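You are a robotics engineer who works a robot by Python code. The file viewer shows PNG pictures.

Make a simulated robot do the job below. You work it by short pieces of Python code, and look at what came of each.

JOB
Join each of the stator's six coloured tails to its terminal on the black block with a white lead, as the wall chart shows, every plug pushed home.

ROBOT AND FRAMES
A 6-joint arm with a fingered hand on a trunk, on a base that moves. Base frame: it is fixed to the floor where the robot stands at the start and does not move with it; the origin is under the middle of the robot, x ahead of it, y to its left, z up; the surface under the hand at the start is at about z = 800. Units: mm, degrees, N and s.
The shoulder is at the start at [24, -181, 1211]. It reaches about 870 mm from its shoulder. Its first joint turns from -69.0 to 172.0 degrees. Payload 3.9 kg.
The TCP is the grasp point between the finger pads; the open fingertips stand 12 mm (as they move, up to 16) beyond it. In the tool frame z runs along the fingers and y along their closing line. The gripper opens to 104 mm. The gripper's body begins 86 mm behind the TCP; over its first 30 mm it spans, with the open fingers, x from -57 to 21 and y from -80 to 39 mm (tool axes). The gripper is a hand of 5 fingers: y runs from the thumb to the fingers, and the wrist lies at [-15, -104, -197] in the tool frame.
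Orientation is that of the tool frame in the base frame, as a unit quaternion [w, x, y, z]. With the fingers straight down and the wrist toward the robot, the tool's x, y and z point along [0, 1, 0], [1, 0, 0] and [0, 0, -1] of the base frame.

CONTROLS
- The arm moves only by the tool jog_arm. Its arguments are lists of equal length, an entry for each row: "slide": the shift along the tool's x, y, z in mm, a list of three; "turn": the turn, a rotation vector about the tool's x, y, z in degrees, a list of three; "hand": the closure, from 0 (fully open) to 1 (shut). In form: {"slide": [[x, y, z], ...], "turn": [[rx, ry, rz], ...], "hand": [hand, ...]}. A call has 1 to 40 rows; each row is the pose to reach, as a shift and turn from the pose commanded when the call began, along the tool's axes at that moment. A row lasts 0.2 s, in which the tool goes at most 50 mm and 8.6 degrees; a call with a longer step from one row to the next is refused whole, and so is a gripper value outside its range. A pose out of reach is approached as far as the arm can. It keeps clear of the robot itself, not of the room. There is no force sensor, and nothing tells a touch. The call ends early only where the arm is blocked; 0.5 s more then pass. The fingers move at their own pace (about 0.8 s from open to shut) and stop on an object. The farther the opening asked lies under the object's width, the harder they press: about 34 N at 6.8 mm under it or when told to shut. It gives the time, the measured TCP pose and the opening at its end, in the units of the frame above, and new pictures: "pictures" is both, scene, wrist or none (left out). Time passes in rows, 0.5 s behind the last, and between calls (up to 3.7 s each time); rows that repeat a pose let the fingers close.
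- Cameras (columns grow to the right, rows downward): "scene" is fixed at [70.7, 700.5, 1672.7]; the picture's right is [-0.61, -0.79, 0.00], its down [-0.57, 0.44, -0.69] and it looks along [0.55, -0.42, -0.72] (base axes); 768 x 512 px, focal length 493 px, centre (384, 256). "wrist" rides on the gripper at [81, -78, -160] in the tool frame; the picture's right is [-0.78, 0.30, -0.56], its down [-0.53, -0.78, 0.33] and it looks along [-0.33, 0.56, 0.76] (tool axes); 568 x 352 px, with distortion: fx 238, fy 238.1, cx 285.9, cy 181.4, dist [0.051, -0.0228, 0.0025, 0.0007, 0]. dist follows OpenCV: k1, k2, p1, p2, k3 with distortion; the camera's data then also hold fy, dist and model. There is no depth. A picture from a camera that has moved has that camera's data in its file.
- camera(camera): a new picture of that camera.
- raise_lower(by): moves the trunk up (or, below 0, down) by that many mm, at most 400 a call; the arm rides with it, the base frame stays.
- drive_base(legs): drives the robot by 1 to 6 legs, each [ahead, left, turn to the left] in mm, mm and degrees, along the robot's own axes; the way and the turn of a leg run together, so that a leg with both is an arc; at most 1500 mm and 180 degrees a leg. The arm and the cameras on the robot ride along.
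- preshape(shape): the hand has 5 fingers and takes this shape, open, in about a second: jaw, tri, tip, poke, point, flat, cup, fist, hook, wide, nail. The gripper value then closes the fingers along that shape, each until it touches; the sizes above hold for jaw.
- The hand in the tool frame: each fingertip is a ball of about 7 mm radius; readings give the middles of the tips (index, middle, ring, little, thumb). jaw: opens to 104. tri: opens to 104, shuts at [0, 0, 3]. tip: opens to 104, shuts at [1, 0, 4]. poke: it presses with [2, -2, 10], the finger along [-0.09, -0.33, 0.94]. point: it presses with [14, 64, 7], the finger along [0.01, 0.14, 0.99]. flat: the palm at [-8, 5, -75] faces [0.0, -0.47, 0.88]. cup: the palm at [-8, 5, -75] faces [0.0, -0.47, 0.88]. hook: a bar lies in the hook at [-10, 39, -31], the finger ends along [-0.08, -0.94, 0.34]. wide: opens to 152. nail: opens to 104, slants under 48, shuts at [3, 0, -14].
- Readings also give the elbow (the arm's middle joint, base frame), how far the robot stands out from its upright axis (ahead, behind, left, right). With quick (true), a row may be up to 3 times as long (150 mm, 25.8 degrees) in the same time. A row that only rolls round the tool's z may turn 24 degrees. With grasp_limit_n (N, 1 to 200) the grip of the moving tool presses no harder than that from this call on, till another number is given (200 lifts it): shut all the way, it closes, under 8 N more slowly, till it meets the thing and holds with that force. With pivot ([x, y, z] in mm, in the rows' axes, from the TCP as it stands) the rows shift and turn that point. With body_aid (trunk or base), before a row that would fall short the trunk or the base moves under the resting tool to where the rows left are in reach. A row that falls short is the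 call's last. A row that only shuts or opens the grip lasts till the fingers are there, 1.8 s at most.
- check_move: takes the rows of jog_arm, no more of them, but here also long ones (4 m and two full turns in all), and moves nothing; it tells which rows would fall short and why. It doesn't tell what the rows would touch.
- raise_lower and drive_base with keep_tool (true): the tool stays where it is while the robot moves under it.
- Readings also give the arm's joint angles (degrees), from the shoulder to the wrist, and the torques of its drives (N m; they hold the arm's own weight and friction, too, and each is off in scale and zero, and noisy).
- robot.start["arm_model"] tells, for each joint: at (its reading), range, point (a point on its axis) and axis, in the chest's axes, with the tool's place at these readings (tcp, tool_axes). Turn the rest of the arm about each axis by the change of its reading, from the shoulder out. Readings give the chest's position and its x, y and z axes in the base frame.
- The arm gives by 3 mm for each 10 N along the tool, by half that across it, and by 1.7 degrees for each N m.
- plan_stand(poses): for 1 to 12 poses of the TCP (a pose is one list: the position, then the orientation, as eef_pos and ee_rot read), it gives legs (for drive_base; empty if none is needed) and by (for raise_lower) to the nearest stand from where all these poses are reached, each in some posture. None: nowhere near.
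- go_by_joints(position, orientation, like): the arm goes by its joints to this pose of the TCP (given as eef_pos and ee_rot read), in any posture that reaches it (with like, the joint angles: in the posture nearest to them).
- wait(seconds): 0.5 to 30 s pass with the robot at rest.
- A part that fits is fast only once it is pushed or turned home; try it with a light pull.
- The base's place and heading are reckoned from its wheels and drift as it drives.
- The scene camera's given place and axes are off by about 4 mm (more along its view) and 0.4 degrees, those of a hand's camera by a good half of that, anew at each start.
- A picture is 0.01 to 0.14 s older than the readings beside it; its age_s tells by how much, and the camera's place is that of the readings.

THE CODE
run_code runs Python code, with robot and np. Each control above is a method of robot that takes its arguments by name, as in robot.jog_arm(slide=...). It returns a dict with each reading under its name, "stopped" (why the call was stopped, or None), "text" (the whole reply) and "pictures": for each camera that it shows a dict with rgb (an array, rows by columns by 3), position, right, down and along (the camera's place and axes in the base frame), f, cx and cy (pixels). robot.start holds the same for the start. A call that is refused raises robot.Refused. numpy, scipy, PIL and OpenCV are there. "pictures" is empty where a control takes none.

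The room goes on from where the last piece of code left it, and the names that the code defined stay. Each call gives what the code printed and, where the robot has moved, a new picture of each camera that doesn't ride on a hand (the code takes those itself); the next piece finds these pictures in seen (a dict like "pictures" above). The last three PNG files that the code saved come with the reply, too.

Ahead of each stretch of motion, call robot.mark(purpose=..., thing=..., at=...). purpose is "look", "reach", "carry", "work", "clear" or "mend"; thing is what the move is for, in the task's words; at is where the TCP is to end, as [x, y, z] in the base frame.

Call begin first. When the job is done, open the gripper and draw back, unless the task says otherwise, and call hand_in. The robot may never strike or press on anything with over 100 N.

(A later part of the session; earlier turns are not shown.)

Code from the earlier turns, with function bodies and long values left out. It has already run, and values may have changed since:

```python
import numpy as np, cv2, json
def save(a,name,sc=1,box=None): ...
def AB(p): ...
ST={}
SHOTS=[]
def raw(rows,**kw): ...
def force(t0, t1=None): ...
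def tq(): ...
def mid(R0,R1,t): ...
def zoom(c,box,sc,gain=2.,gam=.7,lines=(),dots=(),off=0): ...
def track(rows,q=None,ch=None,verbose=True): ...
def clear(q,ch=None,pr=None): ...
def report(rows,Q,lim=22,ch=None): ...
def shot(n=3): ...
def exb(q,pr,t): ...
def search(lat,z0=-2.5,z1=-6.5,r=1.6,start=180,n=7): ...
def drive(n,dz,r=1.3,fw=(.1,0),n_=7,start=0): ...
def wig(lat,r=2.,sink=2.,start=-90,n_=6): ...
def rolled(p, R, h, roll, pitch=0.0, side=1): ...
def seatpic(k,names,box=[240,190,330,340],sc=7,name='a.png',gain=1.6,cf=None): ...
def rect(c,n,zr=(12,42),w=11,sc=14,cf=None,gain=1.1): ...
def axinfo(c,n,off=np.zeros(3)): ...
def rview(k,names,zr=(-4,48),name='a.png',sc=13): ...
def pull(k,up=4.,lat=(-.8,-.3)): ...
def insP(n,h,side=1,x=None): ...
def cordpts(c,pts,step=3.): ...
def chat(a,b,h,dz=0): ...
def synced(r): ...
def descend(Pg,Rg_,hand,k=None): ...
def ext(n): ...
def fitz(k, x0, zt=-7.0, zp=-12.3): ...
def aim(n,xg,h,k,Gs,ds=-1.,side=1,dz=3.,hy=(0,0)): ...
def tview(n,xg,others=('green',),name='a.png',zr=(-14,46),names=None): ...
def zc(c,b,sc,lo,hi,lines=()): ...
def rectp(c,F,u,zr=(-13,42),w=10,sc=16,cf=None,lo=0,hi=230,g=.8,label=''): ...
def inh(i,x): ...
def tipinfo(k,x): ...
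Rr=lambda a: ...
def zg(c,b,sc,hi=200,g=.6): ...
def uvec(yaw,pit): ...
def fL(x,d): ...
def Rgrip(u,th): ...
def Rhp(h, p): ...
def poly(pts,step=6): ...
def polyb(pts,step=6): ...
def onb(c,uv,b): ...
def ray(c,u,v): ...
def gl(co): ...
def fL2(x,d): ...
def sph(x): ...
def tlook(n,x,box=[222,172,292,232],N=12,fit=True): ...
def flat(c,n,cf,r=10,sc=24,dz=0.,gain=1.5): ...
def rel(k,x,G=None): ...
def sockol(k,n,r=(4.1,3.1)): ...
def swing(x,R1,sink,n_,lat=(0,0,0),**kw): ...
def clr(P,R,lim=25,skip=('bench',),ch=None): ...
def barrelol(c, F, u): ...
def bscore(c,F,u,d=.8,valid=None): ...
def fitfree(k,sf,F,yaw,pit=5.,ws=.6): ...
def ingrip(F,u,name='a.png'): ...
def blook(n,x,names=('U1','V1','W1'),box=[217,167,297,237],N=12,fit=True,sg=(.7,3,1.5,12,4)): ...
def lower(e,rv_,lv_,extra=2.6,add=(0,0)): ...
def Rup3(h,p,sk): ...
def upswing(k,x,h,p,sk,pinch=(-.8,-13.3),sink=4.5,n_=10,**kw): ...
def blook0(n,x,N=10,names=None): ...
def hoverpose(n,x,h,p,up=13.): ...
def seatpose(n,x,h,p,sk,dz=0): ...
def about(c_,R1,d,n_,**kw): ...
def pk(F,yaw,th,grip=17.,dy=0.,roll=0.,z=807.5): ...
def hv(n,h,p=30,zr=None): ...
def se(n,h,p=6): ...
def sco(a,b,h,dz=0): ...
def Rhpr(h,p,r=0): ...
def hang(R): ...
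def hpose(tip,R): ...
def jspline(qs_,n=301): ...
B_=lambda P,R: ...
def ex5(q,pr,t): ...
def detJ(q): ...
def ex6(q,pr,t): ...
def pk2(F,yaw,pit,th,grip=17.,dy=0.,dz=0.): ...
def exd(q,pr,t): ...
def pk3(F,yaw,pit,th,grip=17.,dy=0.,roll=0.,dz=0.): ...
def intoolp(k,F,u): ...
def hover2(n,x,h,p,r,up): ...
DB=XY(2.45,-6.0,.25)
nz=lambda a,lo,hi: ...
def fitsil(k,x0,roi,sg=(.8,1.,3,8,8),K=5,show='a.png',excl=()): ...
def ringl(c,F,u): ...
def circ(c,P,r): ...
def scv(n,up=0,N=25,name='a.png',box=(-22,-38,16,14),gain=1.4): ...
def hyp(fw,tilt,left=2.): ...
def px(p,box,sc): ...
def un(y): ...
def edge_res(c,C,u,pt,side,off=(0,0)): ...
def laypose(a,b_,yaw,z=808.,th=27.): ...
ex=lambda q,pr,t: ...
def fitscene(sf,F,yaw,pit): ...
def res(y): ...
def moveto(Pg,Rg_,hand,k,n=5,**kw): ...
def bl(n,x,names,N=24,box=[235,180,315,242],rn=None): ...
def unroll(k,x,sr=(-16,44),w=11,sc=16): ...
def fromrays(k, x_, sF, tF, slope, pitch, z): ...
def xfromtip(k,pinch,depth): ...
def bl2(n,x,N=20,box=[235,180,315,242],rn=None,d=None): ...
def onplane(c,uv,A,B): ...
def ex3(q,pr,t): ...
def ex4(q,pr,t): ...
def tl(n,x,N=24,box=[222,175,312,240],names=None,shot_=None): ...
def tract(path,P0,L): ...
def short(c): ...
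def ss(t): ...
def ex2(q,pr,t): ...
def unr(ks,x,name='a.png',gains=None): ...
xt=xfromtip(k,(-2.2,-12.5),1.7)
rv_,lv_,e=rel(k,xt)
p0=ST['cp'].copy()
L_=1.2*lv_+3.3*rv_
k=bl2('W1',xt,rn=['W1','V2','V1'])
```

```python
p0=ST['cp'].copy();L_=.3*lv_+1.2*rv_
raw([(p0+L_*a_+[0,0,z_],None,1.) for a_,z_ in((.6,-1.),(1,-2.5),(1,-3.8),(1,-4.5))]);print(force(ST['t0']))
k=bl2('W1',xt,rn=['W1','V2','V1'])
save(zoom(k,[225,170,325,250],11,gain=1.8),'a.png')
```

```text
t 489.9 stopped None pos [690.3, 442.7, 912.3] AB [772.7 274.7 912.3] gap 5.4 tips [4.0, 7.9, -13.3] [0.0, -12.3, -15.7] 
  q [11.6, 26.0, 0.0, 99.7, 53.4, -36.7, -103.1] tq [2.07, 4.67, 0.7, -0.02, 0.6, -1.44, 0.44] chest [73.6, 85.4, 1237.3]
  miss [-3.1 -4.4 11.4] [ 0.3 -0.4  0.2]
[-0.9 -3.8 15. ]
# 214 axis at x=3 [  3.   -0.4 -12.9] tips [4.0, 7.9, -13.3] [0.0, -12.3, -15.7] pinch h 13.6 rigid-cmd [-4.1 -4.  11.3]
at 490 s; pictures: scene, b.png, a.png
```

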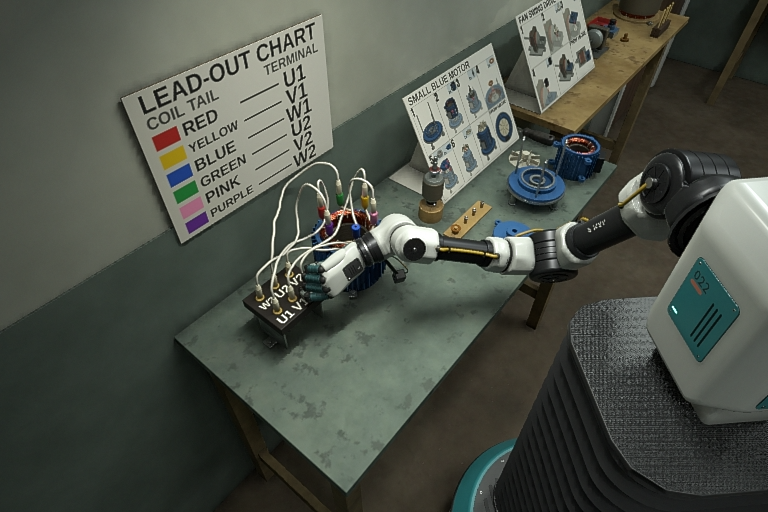

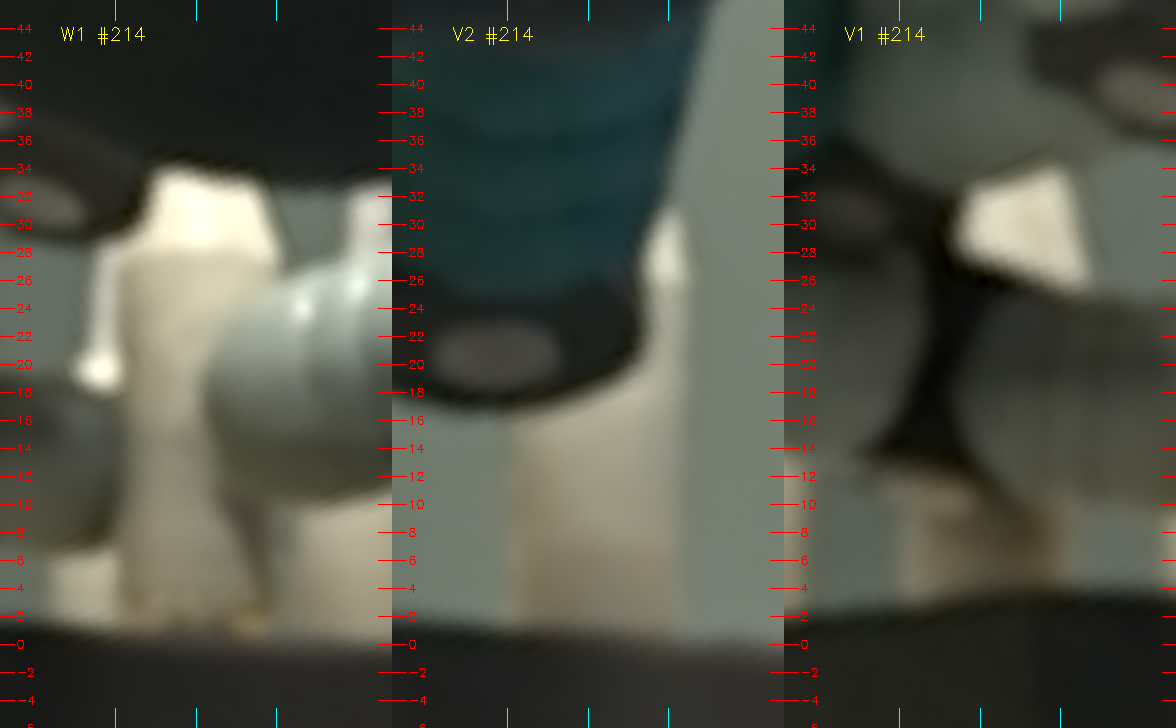

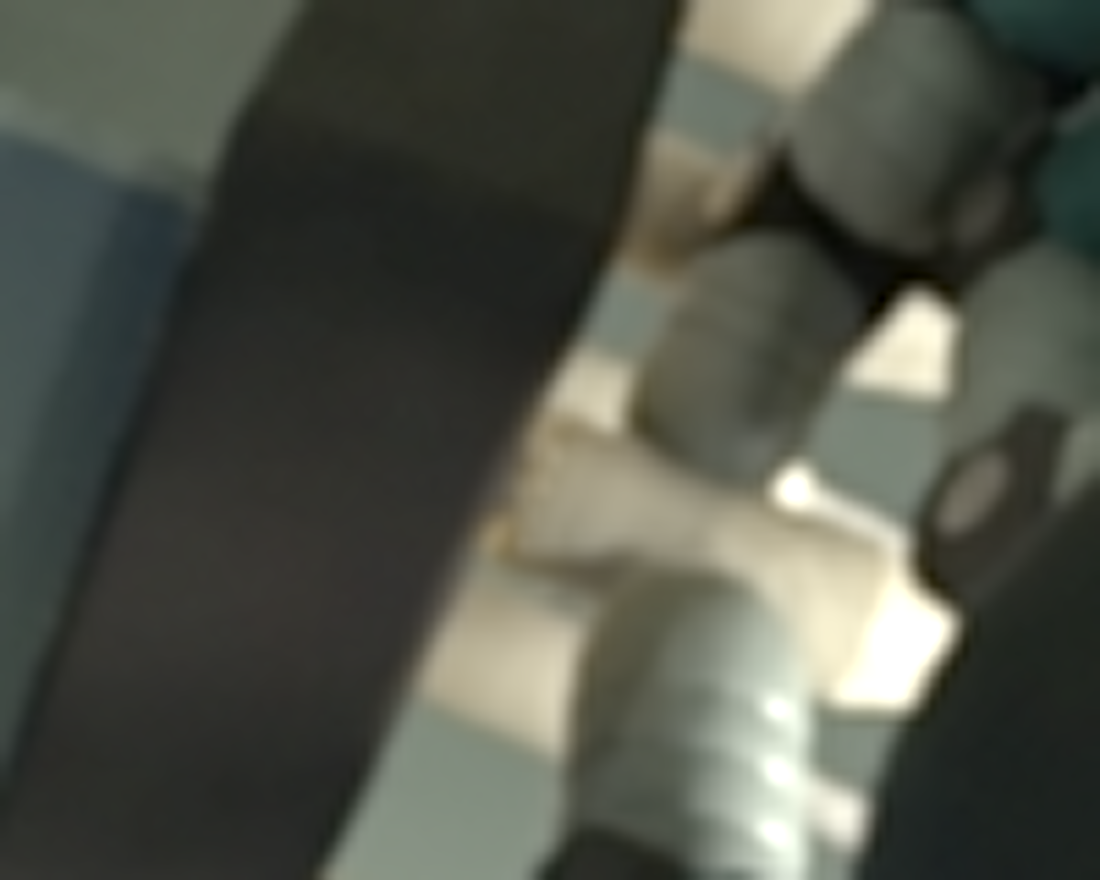

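```python
s_=SHOTS[187]
a1=np.hstack([rect(k,m,zr=(-4,40),w=10,sc=20,cf=k['kr'],gain=1.3) for m in('W1','V2','V1','W2')])
a2=np.hstack([rect(s_,m,zr=(-4,40),w=10,sc=20,cf=s_['kr'],gain=1.3) for m in('V1','U2','U1','V2')])
save(a1,'a.png');save(a2,'b.png');print(AB(s_['kr']['position']),AB(k['kr']['position']))
```

```text
[662.1 145.8 906.5] [647.9 120.4 889.2]
at 490 s; pictures: a.png, b.png
```

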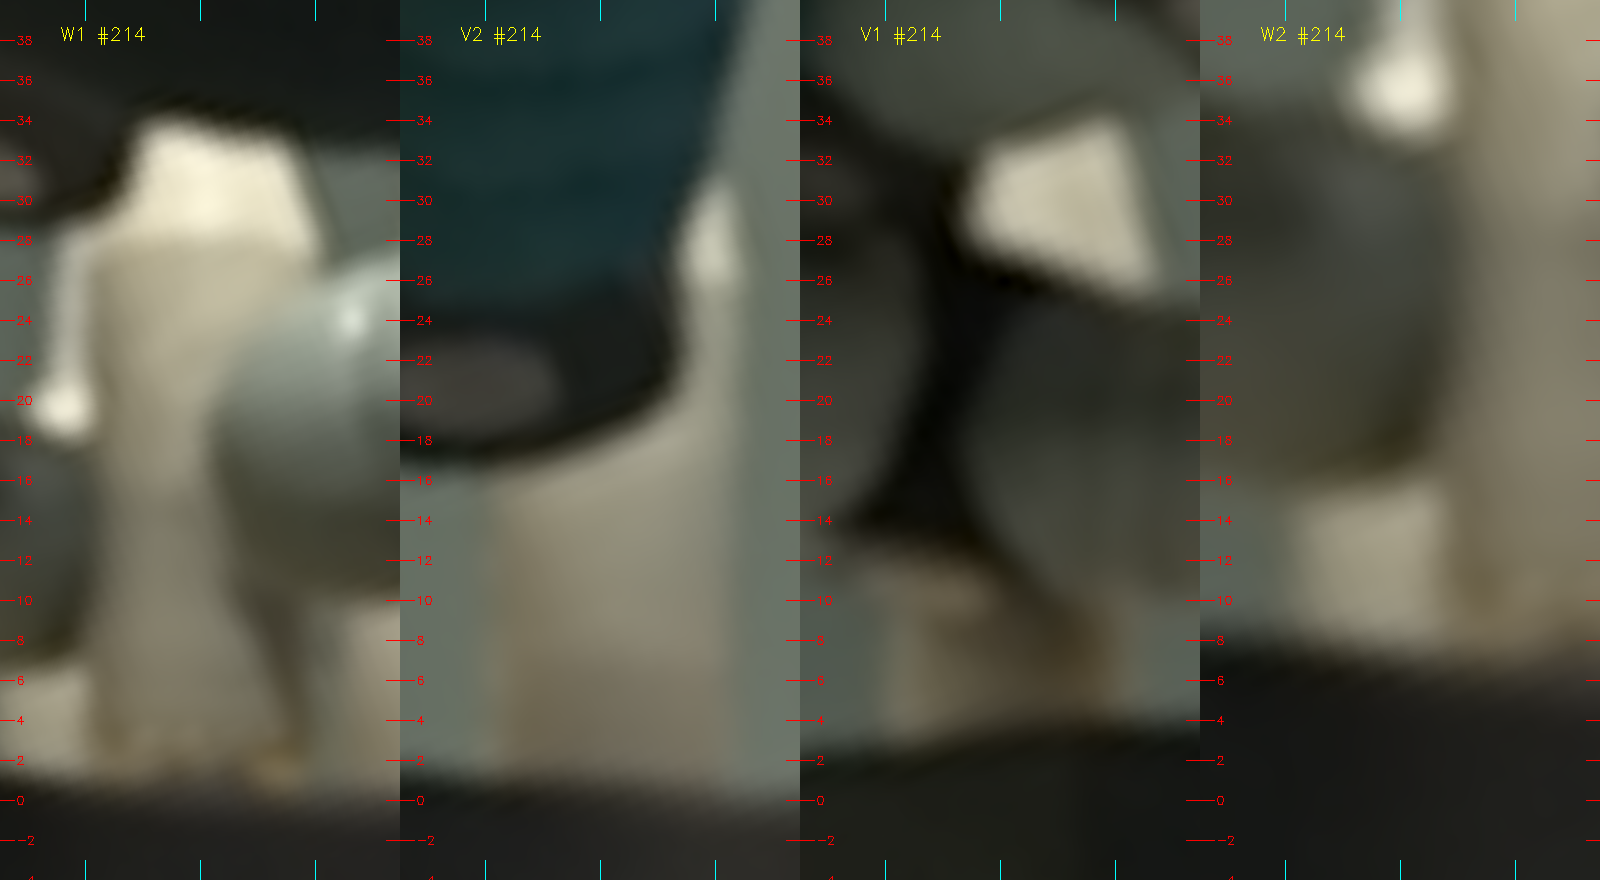

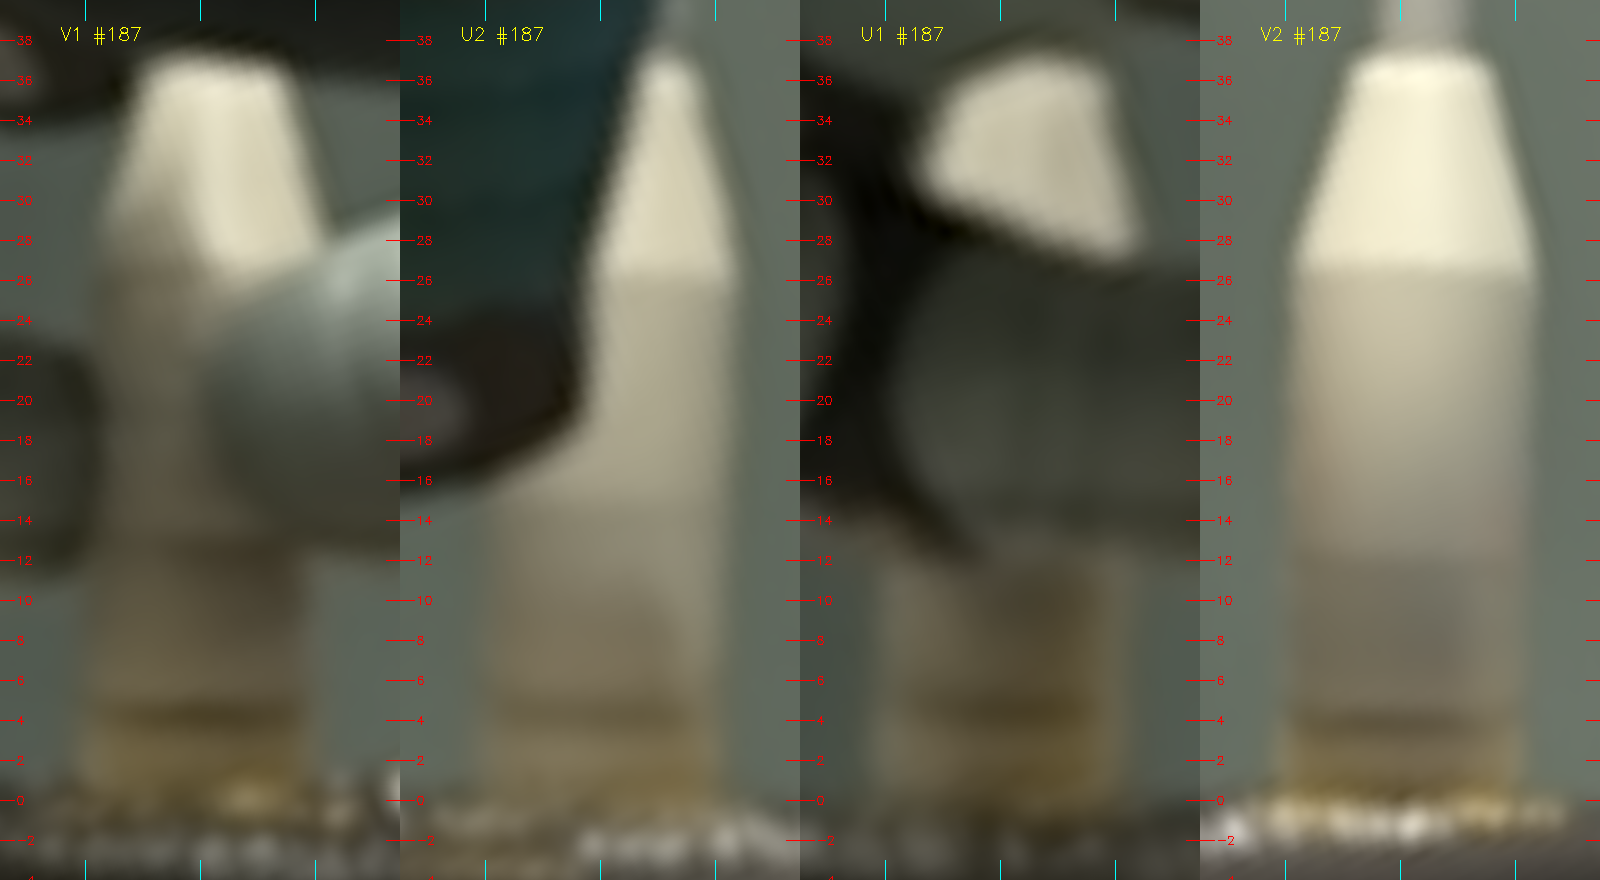

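```python
k214=k
p0=ST['cp'].copy()
raw([(p0+[0,0,z_],None,1.) for z_ in (-1.2,-2.2,-2.6)]);print(force(ST['t0']))
k=bl2('W1',xt,rn=['W1','V2','V1'])
save(np.hstack([rect(s_,m,zr=(-4,40),w=10,sc=20,cf=s_['kr'],gain=1.3) for s_ in(k214,k) for m in('W1','V2')]),'b.png')
```

```text
t 490.6 stopped None pos [691.7, 443.7, 910.7] AB [774.3 275.4 910.7] gap 5.4 tips [4.0, 7.9, -13.3] [-0.3, -10.8, -15.7] 
  q [11.6, 25.9, 0.0, 99.4, 53.6, -36.4, -103.5] tq [0.79, 4.17, 0.94, -1.49, 0.59, -1.97, 0.39] chest [73.3, 85.3, 1237.4]
  miss [-1.7 -3.4 12.4] [ 0.4 -0.3  0.2]
[-2.1 -4.6 18.2]
# 215 axis at x=3 [  3.   -0.7 -14.2] tips [4.0, 7.9, -13.3] [-0.3, -10.8, -15.7] pinch h 12.7 rigid-cmd [-3.1 -3.3 12.5]
at 491 s; pictures: scene, b.png
```

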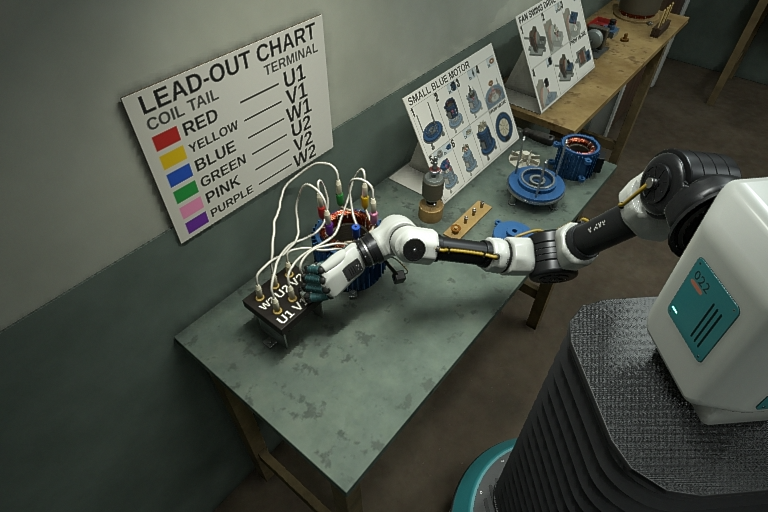

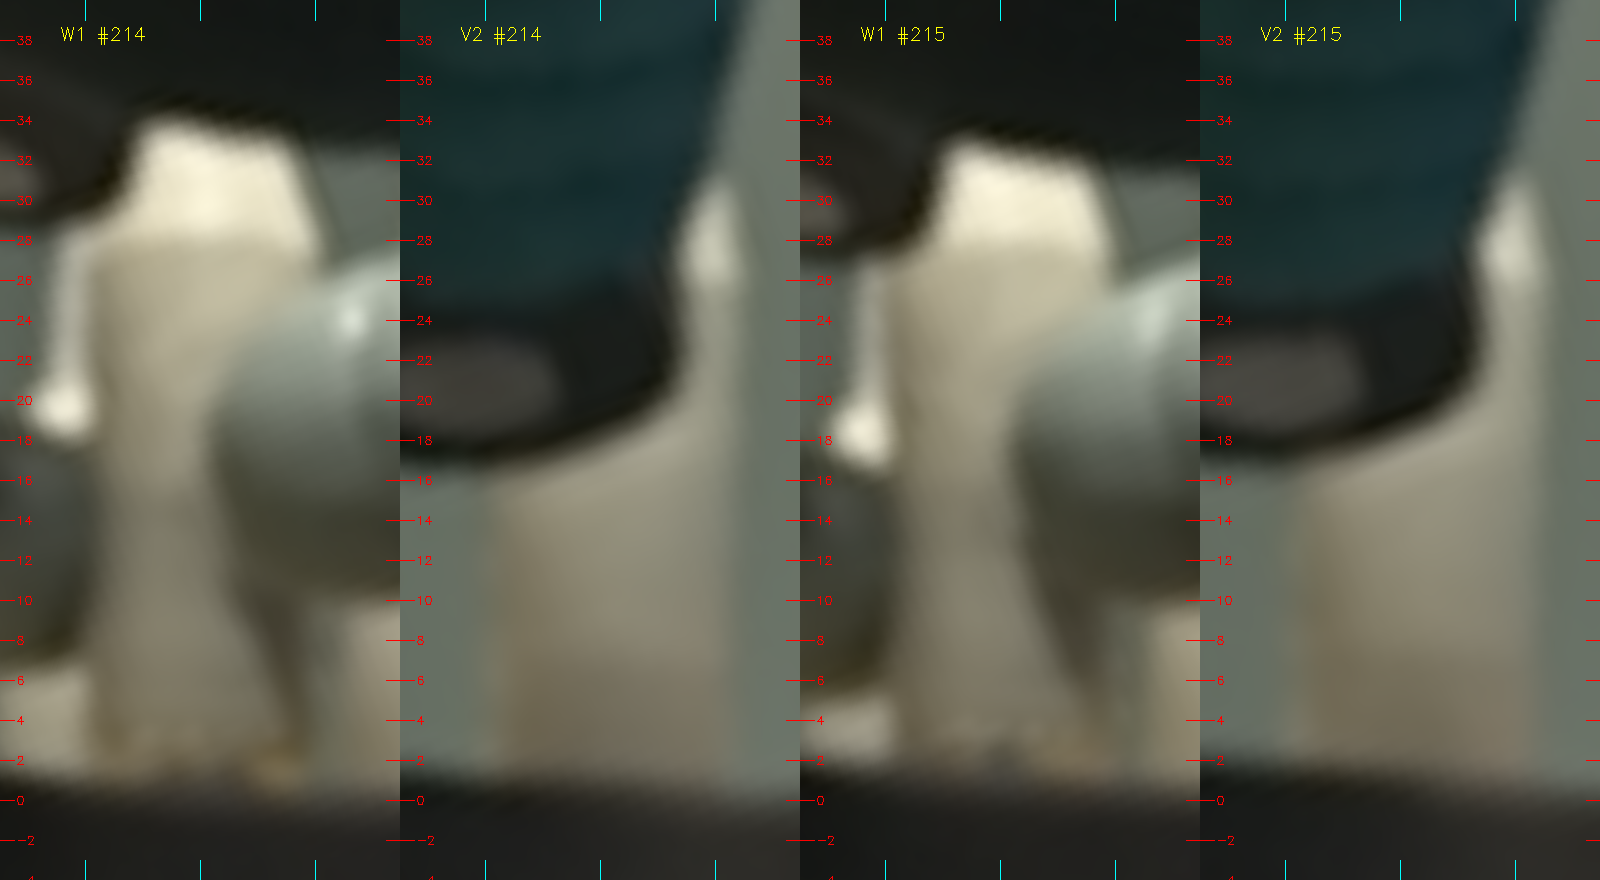

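```python
k215=k
robot.mark(purpose='work',thing='light pull on the plug in W1',at=[float(v) for v in k['p']+[0,0,4.5]])
pull(k,4.5,lat=(1.2,1.2))
k=bl2('W1',xt,rn=['W1','V2','V1'])
save(np.hstack([rect(s_,m,zr=(-4,40),w=10,sc=20,cf=s_['kr'],gain=1.3) for s_ in(k215,k) for m in('W1','V2')]),'b.png')
```

```text
t 491.6 stopped None pos [689.9, 441.4, 914.4] AB [772.  273.5 914.4] gap 4.3 tips [4.0, 8.0, -13.8] [1.1, -12.3, -15.9] 
  q [11.1, 26.4, 0.0, 101.1, 52.2, -37.4, -101.0] tq [11.89, 9.56, 0.54, 8.67, -0.32, 2.19, -0.07] chest [75.9, 87.9, 1236.4]
  miss [-2.1 -3.3 -1. ] [-0.1  0.2  0.1]
F [ 2.3  3.3 -5.9]
# 216 axis at x=3 [  3.   -0.2 -12.5] tips [4.0, 8.0, -13.8] [1.1, -12.3, -15.9] pinch h 15.7 rigid-cmd [-2.4 -2.4 -1.2]
at 492 s; pictures: scene, b.png
```

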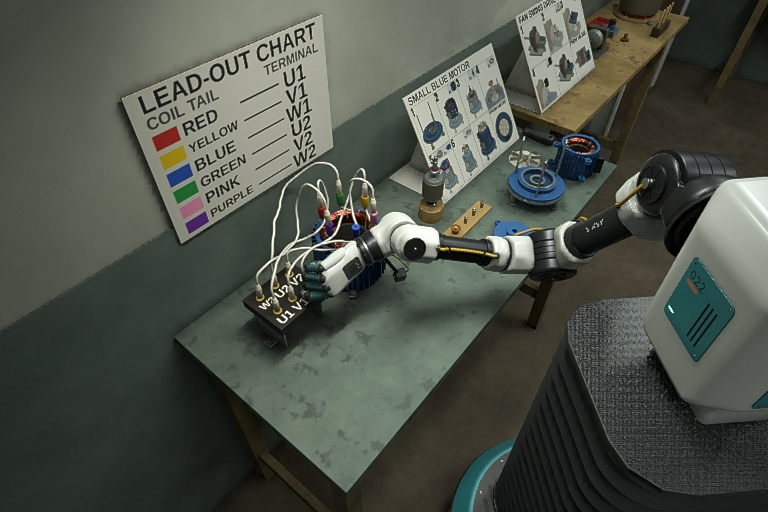

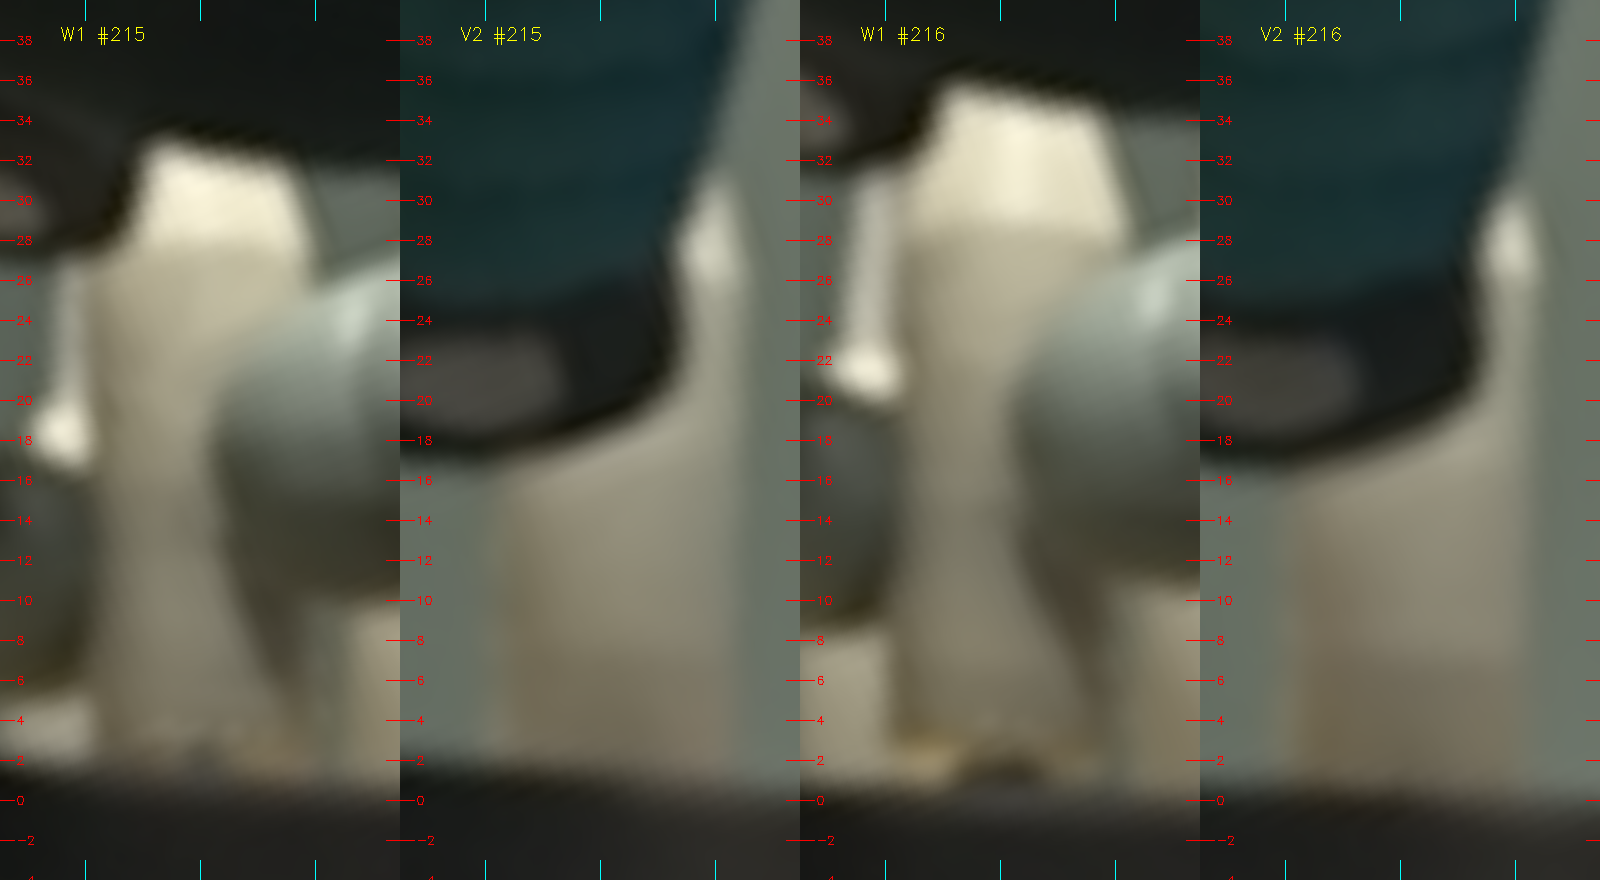

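```python
save(np.hstack([rect(SHOTS[i],m,zr=(-4,40),w=10,sc=20,cf=SHOTS[i]['kr'],gain=1.3) for i,m in((187,'V1'),(187,'V2'),(188,'V1'),(188,'V2'))]),'a.png')
save(np.hstack([rect(SHOTS[i],m,zr=(-4,40),w=10,sc=20,cf=SHOTS[i]['kr'],gain=1.3) for i,m in((197,'pink'),(198,'pink'),(216,'W1'),(216,'U2'))]),'b.png')
for i in(187,188,197,198,215,216):print(i,SHOTS[i]['p']-SHOTS[i]['cp'],SHOTS[i]['p'][2])
```

```text
187 [-0.9 -1.7  8.1] 915.7973920025972
188 [-0.7 -2.3 -2.2] 918.0693317499703
197 [-2.1 -2.1  7.6] 1000.9411604358609
198 [-1.2 -2.2 -1.4] 1004.3125511632638
215 [-2.3 -3.9 12.5] 910.8741317636513
216 [-1.8 -2.9 -1.2] 914.2172169464195
at 492 s; pictures: a.png, b.png
```

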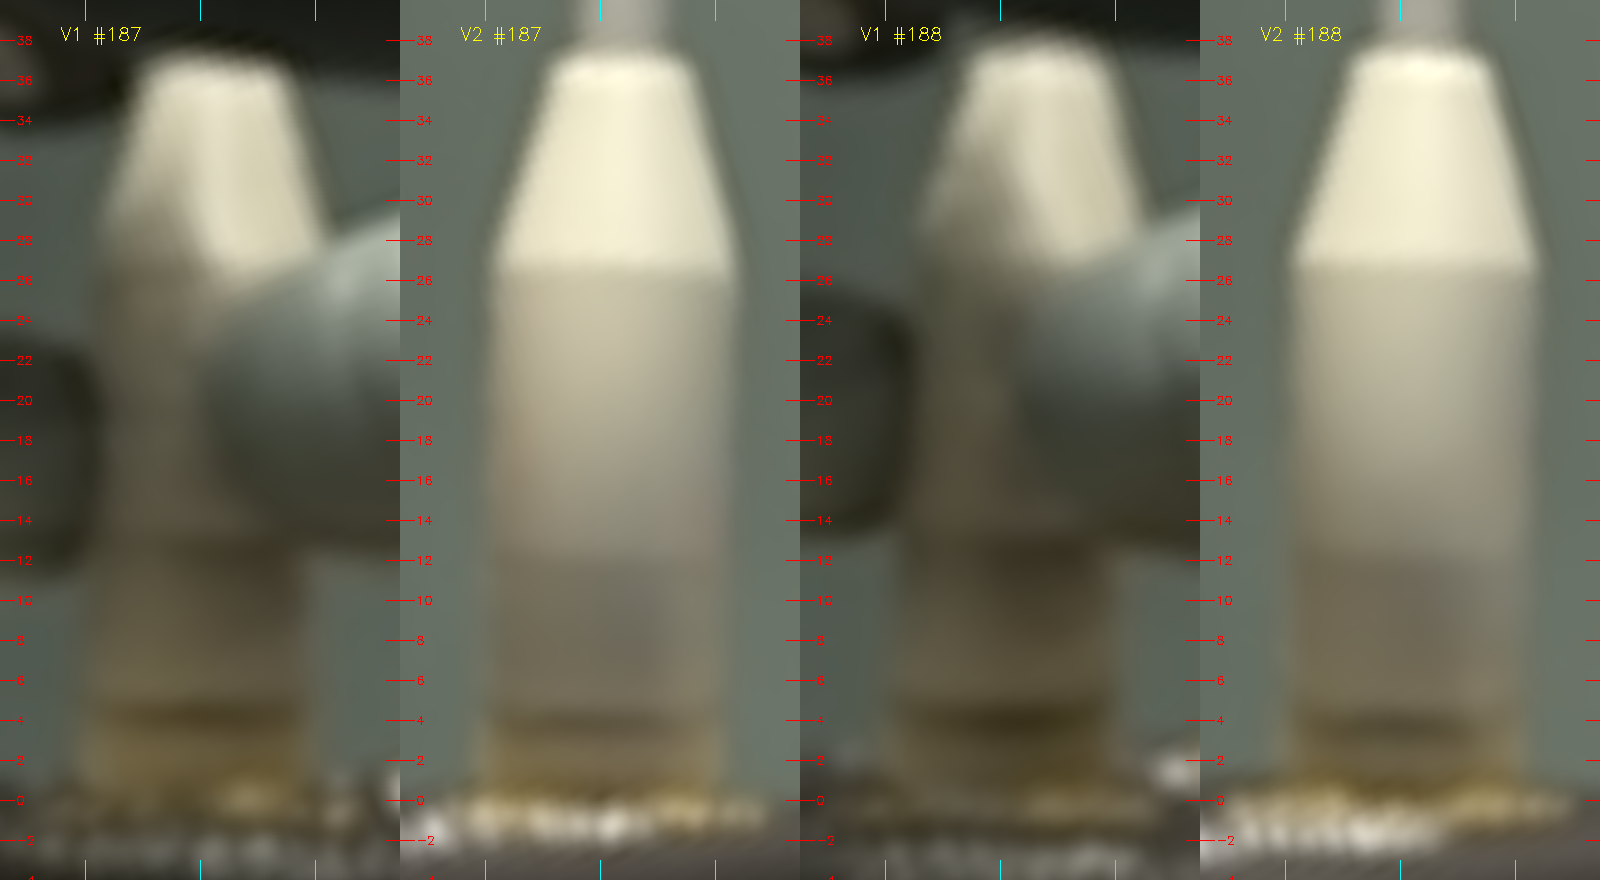

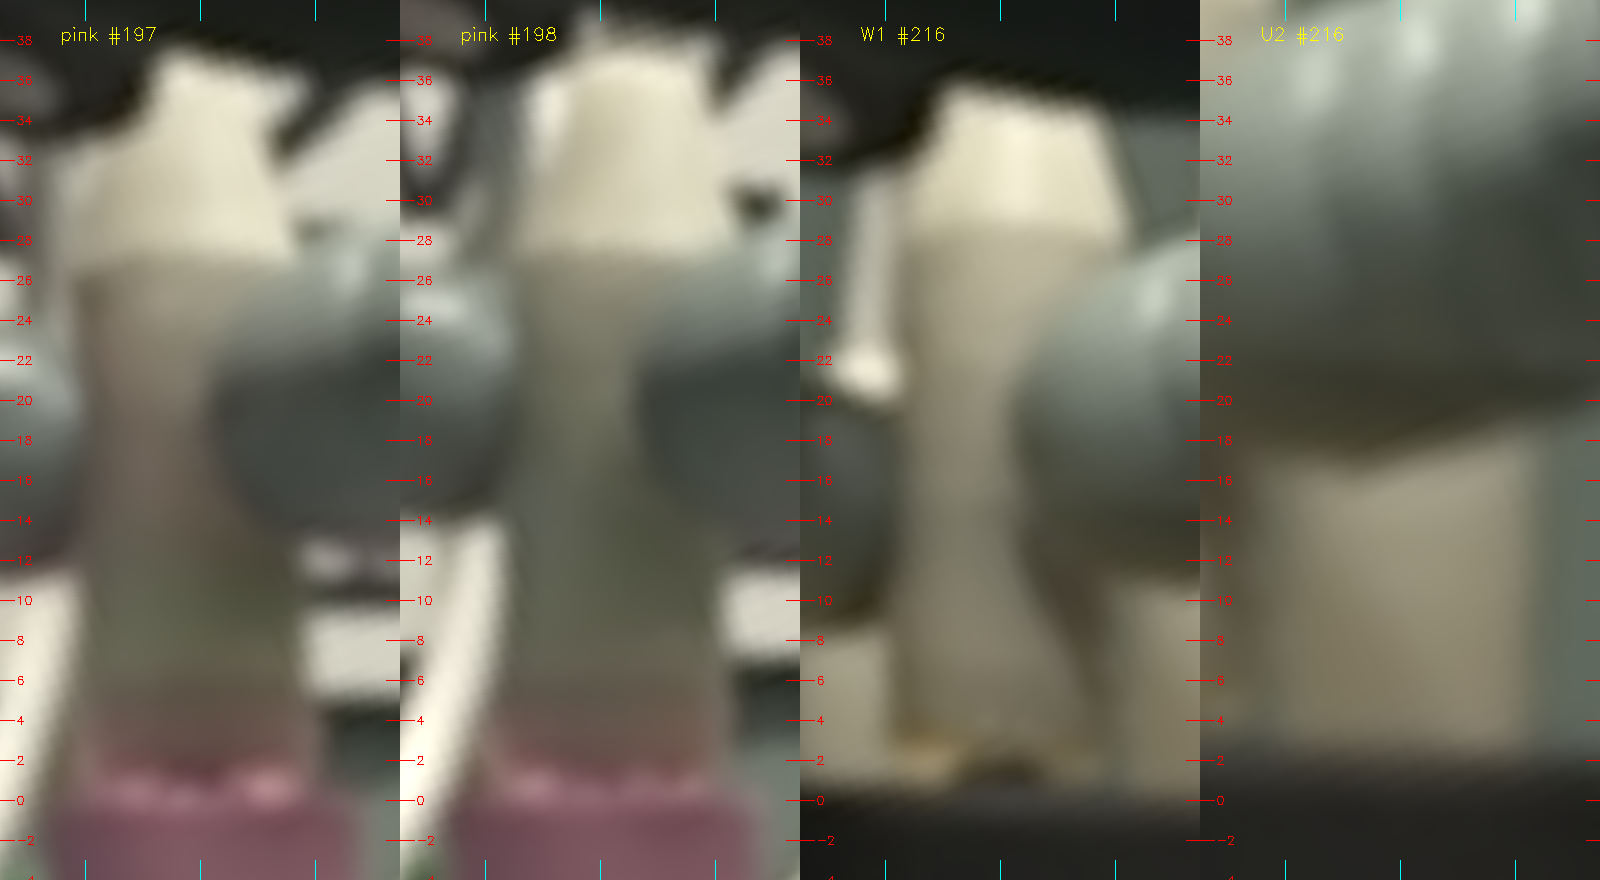

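```python
print({k_:(round(v[0],1),v[1]) for k_,v in clear(ST['q'],None,(k215['p']+DB,k215['R'])).items() if v[0]<14})
p0=ST['cp'].copy();R0=ST['cR'].copy();c_=np.array([3,-1.,-13.5])
R1=Rup3(26,21,-5)
def pose_about(R,dz):return (p0+R0@c_+[0,0,dz]-R@c_,R)
rows=[(*pose_about(R0,-2.5),1.),(*pose_about(R0,-3),.9),(*pose_about(R0,-2),.86),(*pose_about(mid(R0,R1,.5),1.),.86),(*pose_about(R1,3.),.86)]
Q,ok=track(rows);report([(p+DB,R,h) for p,R,h in rows],Q,lim=14)
robot.mark(purpose='mend',thing='plug in W1: grip anew and press it home',at=[float(v) for v in rows[-1][0]])
raw(rows);ST['t0']=tq()
k=bl2('W1',xt,rn=['W1','V2','V1'])
save(np.hstack([rect(k,m,zr=(-4,40),w=12,sc=20,cf=k['kr'],gain=1.3) for m in('W1','V2','V1')]),'b.png')
```

```text
{'block': (6.0, 'tIP'), 'stator': (8.4, 'tmeta'), 'plug V1': (5.1, 'iDIP'), 'cord V2': (13.5, 'flange')}
rows 5 err 0 maxstep 2.1 margin 44.0 body 29.2 1 min|q6| 35.0 minq4 99.0 end [ 11.8  26.1 100.   53.  -35.4 -98.2]
  near: {'block': (7, 'tIP', 1), 'stator': (9, 'tmeta', 0), 'plug V1': (2, 'iDIP', 4), 'cord L6': (9, 'cDIP', 4)}
t 493.7 stopped None pos [690.6, 443.5, 921.1] AB [773.1 275.4 921.1] gap 13.8 tips [3.3, 15.5, -12.7] [1.8, -15.9, -15.0] 
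  q [10.8, 26.6, 0.0, 101.4, 52.7, -35.0, -97.2] tq [8.78, 7.67, 0.55, 6.87, -0.29, 1.22, 0.02] chest [75.8, 87.8, 1236.6]
  miss [-1.5 -1.   2.9] [ 0.2  0.  -0. ]
# 217 axis at x=3 [  3.   -1.  -13.8] tips [3.3, 15.5, -12.7] [1.8, -15.9, -15.0] pinch h 23.2 rigid-cmd [-1.6 -1.1  3. ]
at 494 s; pictures: scene, b.png
```

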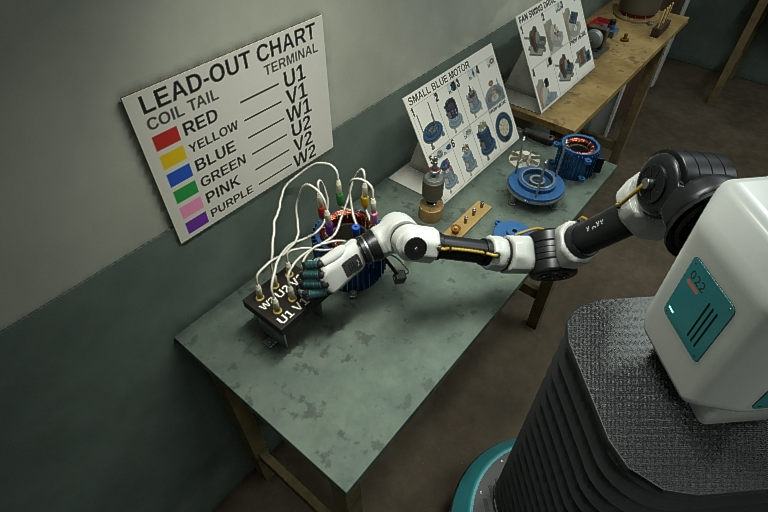

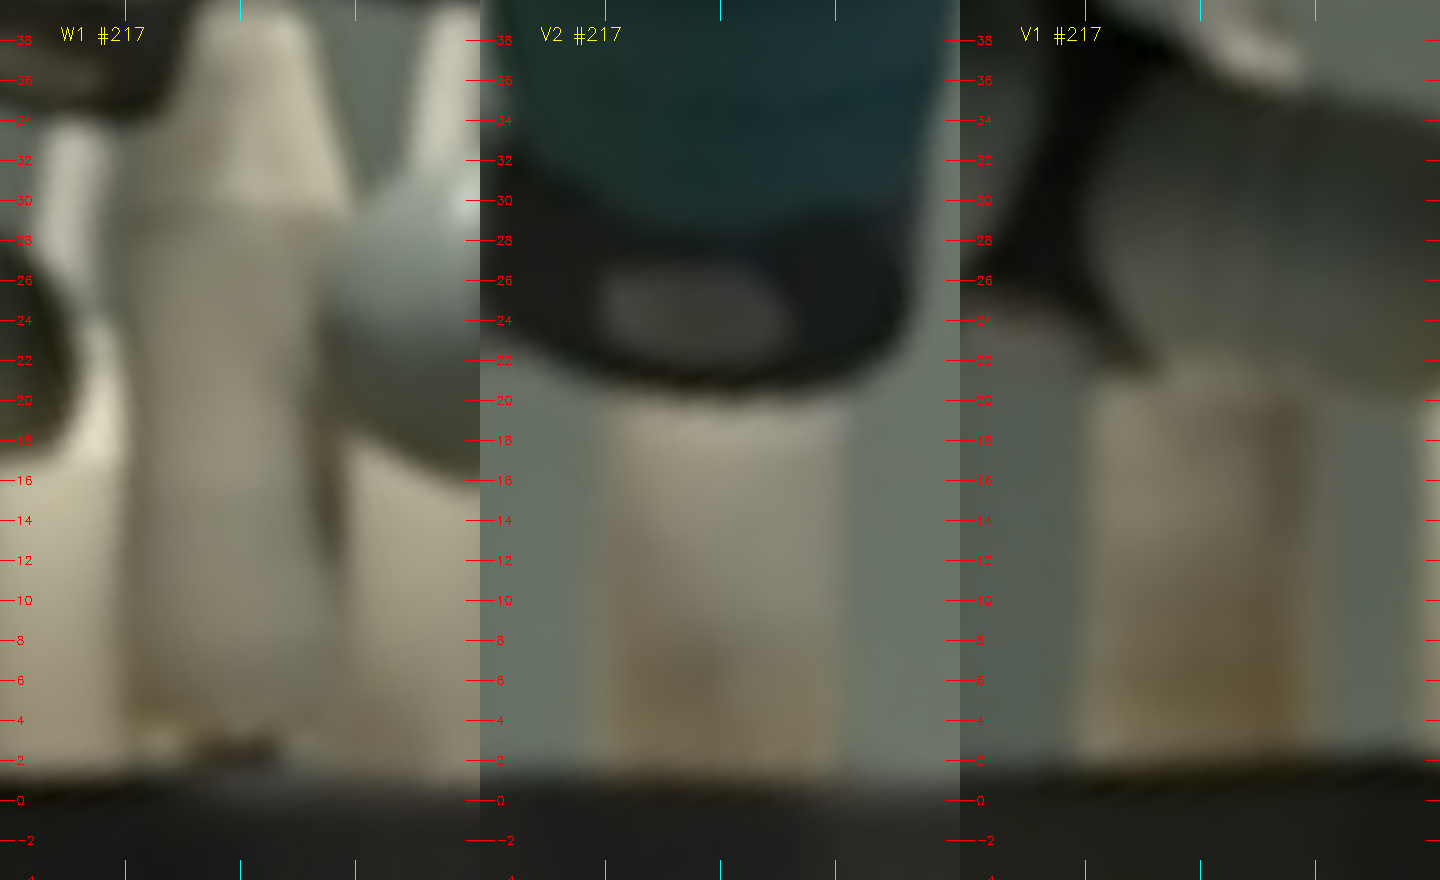

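```python
p0=ST['cp'].copy();L_=-.6*lv_+.5*rv_
raw([(p0+[0,0,-1.],None,.9),(p0+[0,0,-1.],None,1.)]+[(p0+L_*t_+[0,0,-1-8.5*t_],None,1.) for t_ in(.12,.38,.65,.87,1)],grasp_limit_n=25);print(force(ST['t0']))
k=bl2('W1',xt,rn=['W1','V2','V1'])
save(np.hstack([rect(k,m,zr=(-4,40),w=12,sc=20,cf=k['kr'],gain=1.3) for m in('W1','V2','V1')]),'b.png')
```

```text
t 495.6 stopped None pos [690.8, 442.1, 918.6] AB [773.  274.  918.6] gap 8.5 tips [4.4, 9.7, -15.3] [1.0, -9.7, -16.8] 
  q [10.9, 26.5, 0.0, 100.5, 53.7, -34.3, -98.7] tq [3.43, 5.64, 0.83, 1.55, 0.39, -1.04, 0.29] chest [73.4, 86.8, 1237.6]
  miss [-2.1 -2.6  9.9] [ 0.6 -0.3  0. ]
[-2.3 -4.7 12.5]
# 218 axis at x=3 [  3.   -0.3 -13.2] tips [4.4, 9.7, -15.3] [1.0, -9.7, -16.8] pinch h 20.1 rigid-cmd [-2.7 -2.   9.7]
at 496 s; pictures: scene, b.png
```

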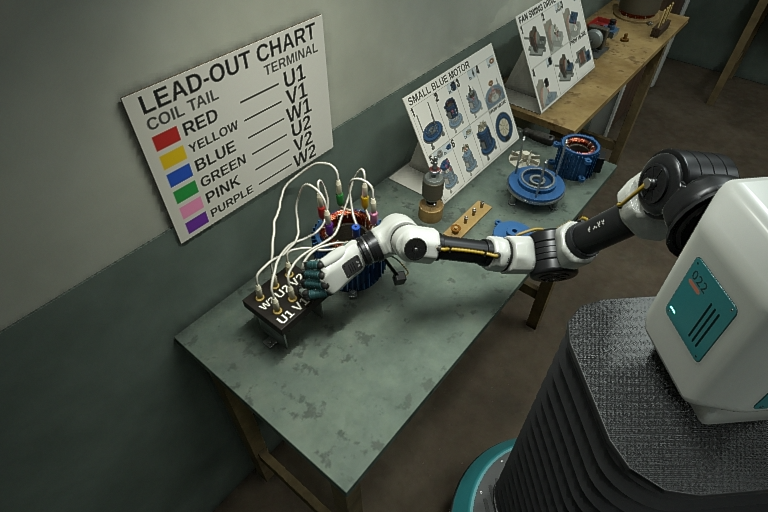

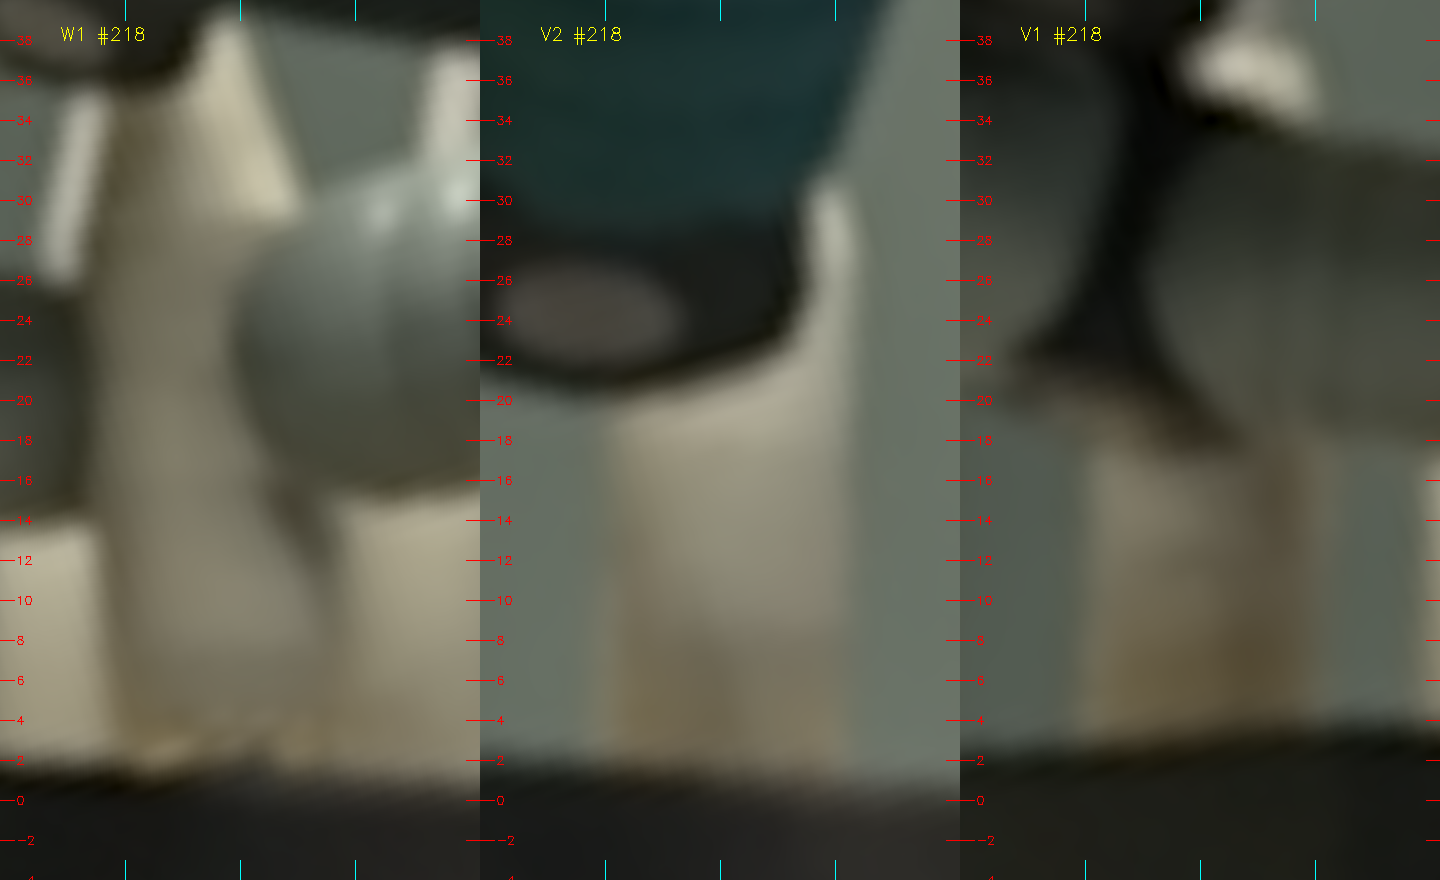

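```python
k218=k
p0=ST['cp'].copy();L_=-2.6*lv_
raw([(p0+L_*a_+[0,0,z_],None,1.) for a_,z_ in((.45,0),(.85,-.5),(1,-1.6),(1,-2.6))]);print(force(ST['t0']))
k=bl2('W1',xt,rn=['W1','V2','V1'])
save(np.hstack([rect(k,m,zr=(-4,40),w=12,sc=20,cf=k['kr'],gain=1.3) for m in('W1','V2','V1')]),'b.png')
```

```text
t 496.4 stopped None pos [693.3, 440.8, 916.1] AB [775.2 272.2 916.1] gap 8.5 tips [4.4, 9.7, -15.3] [1.0, -9.7, -16.8] 
  q [10.8, 26.9, 0.0, 100.1, 54.8, -33.8, -99.3] tq [2.32, 7.51, 0.59, 0.38, -0.16, -1.13, 0.24] chest [73.9, 86.6, 1238.0]
  miss [-1.9 -2.8 10. ] [ 0.8 -0.2  0.1]
[-2.6  0.3 13. ]
# 219 axis at x=3 [  3.    1.4 -13.9] tips [4.4, 9.7, -15.3] [1.0, -9.7, -16.8] pinch h 18.0 rigid-cmd [-3.4 -1.7  9.8]
at 496 s; pictures: scene, b.png
```

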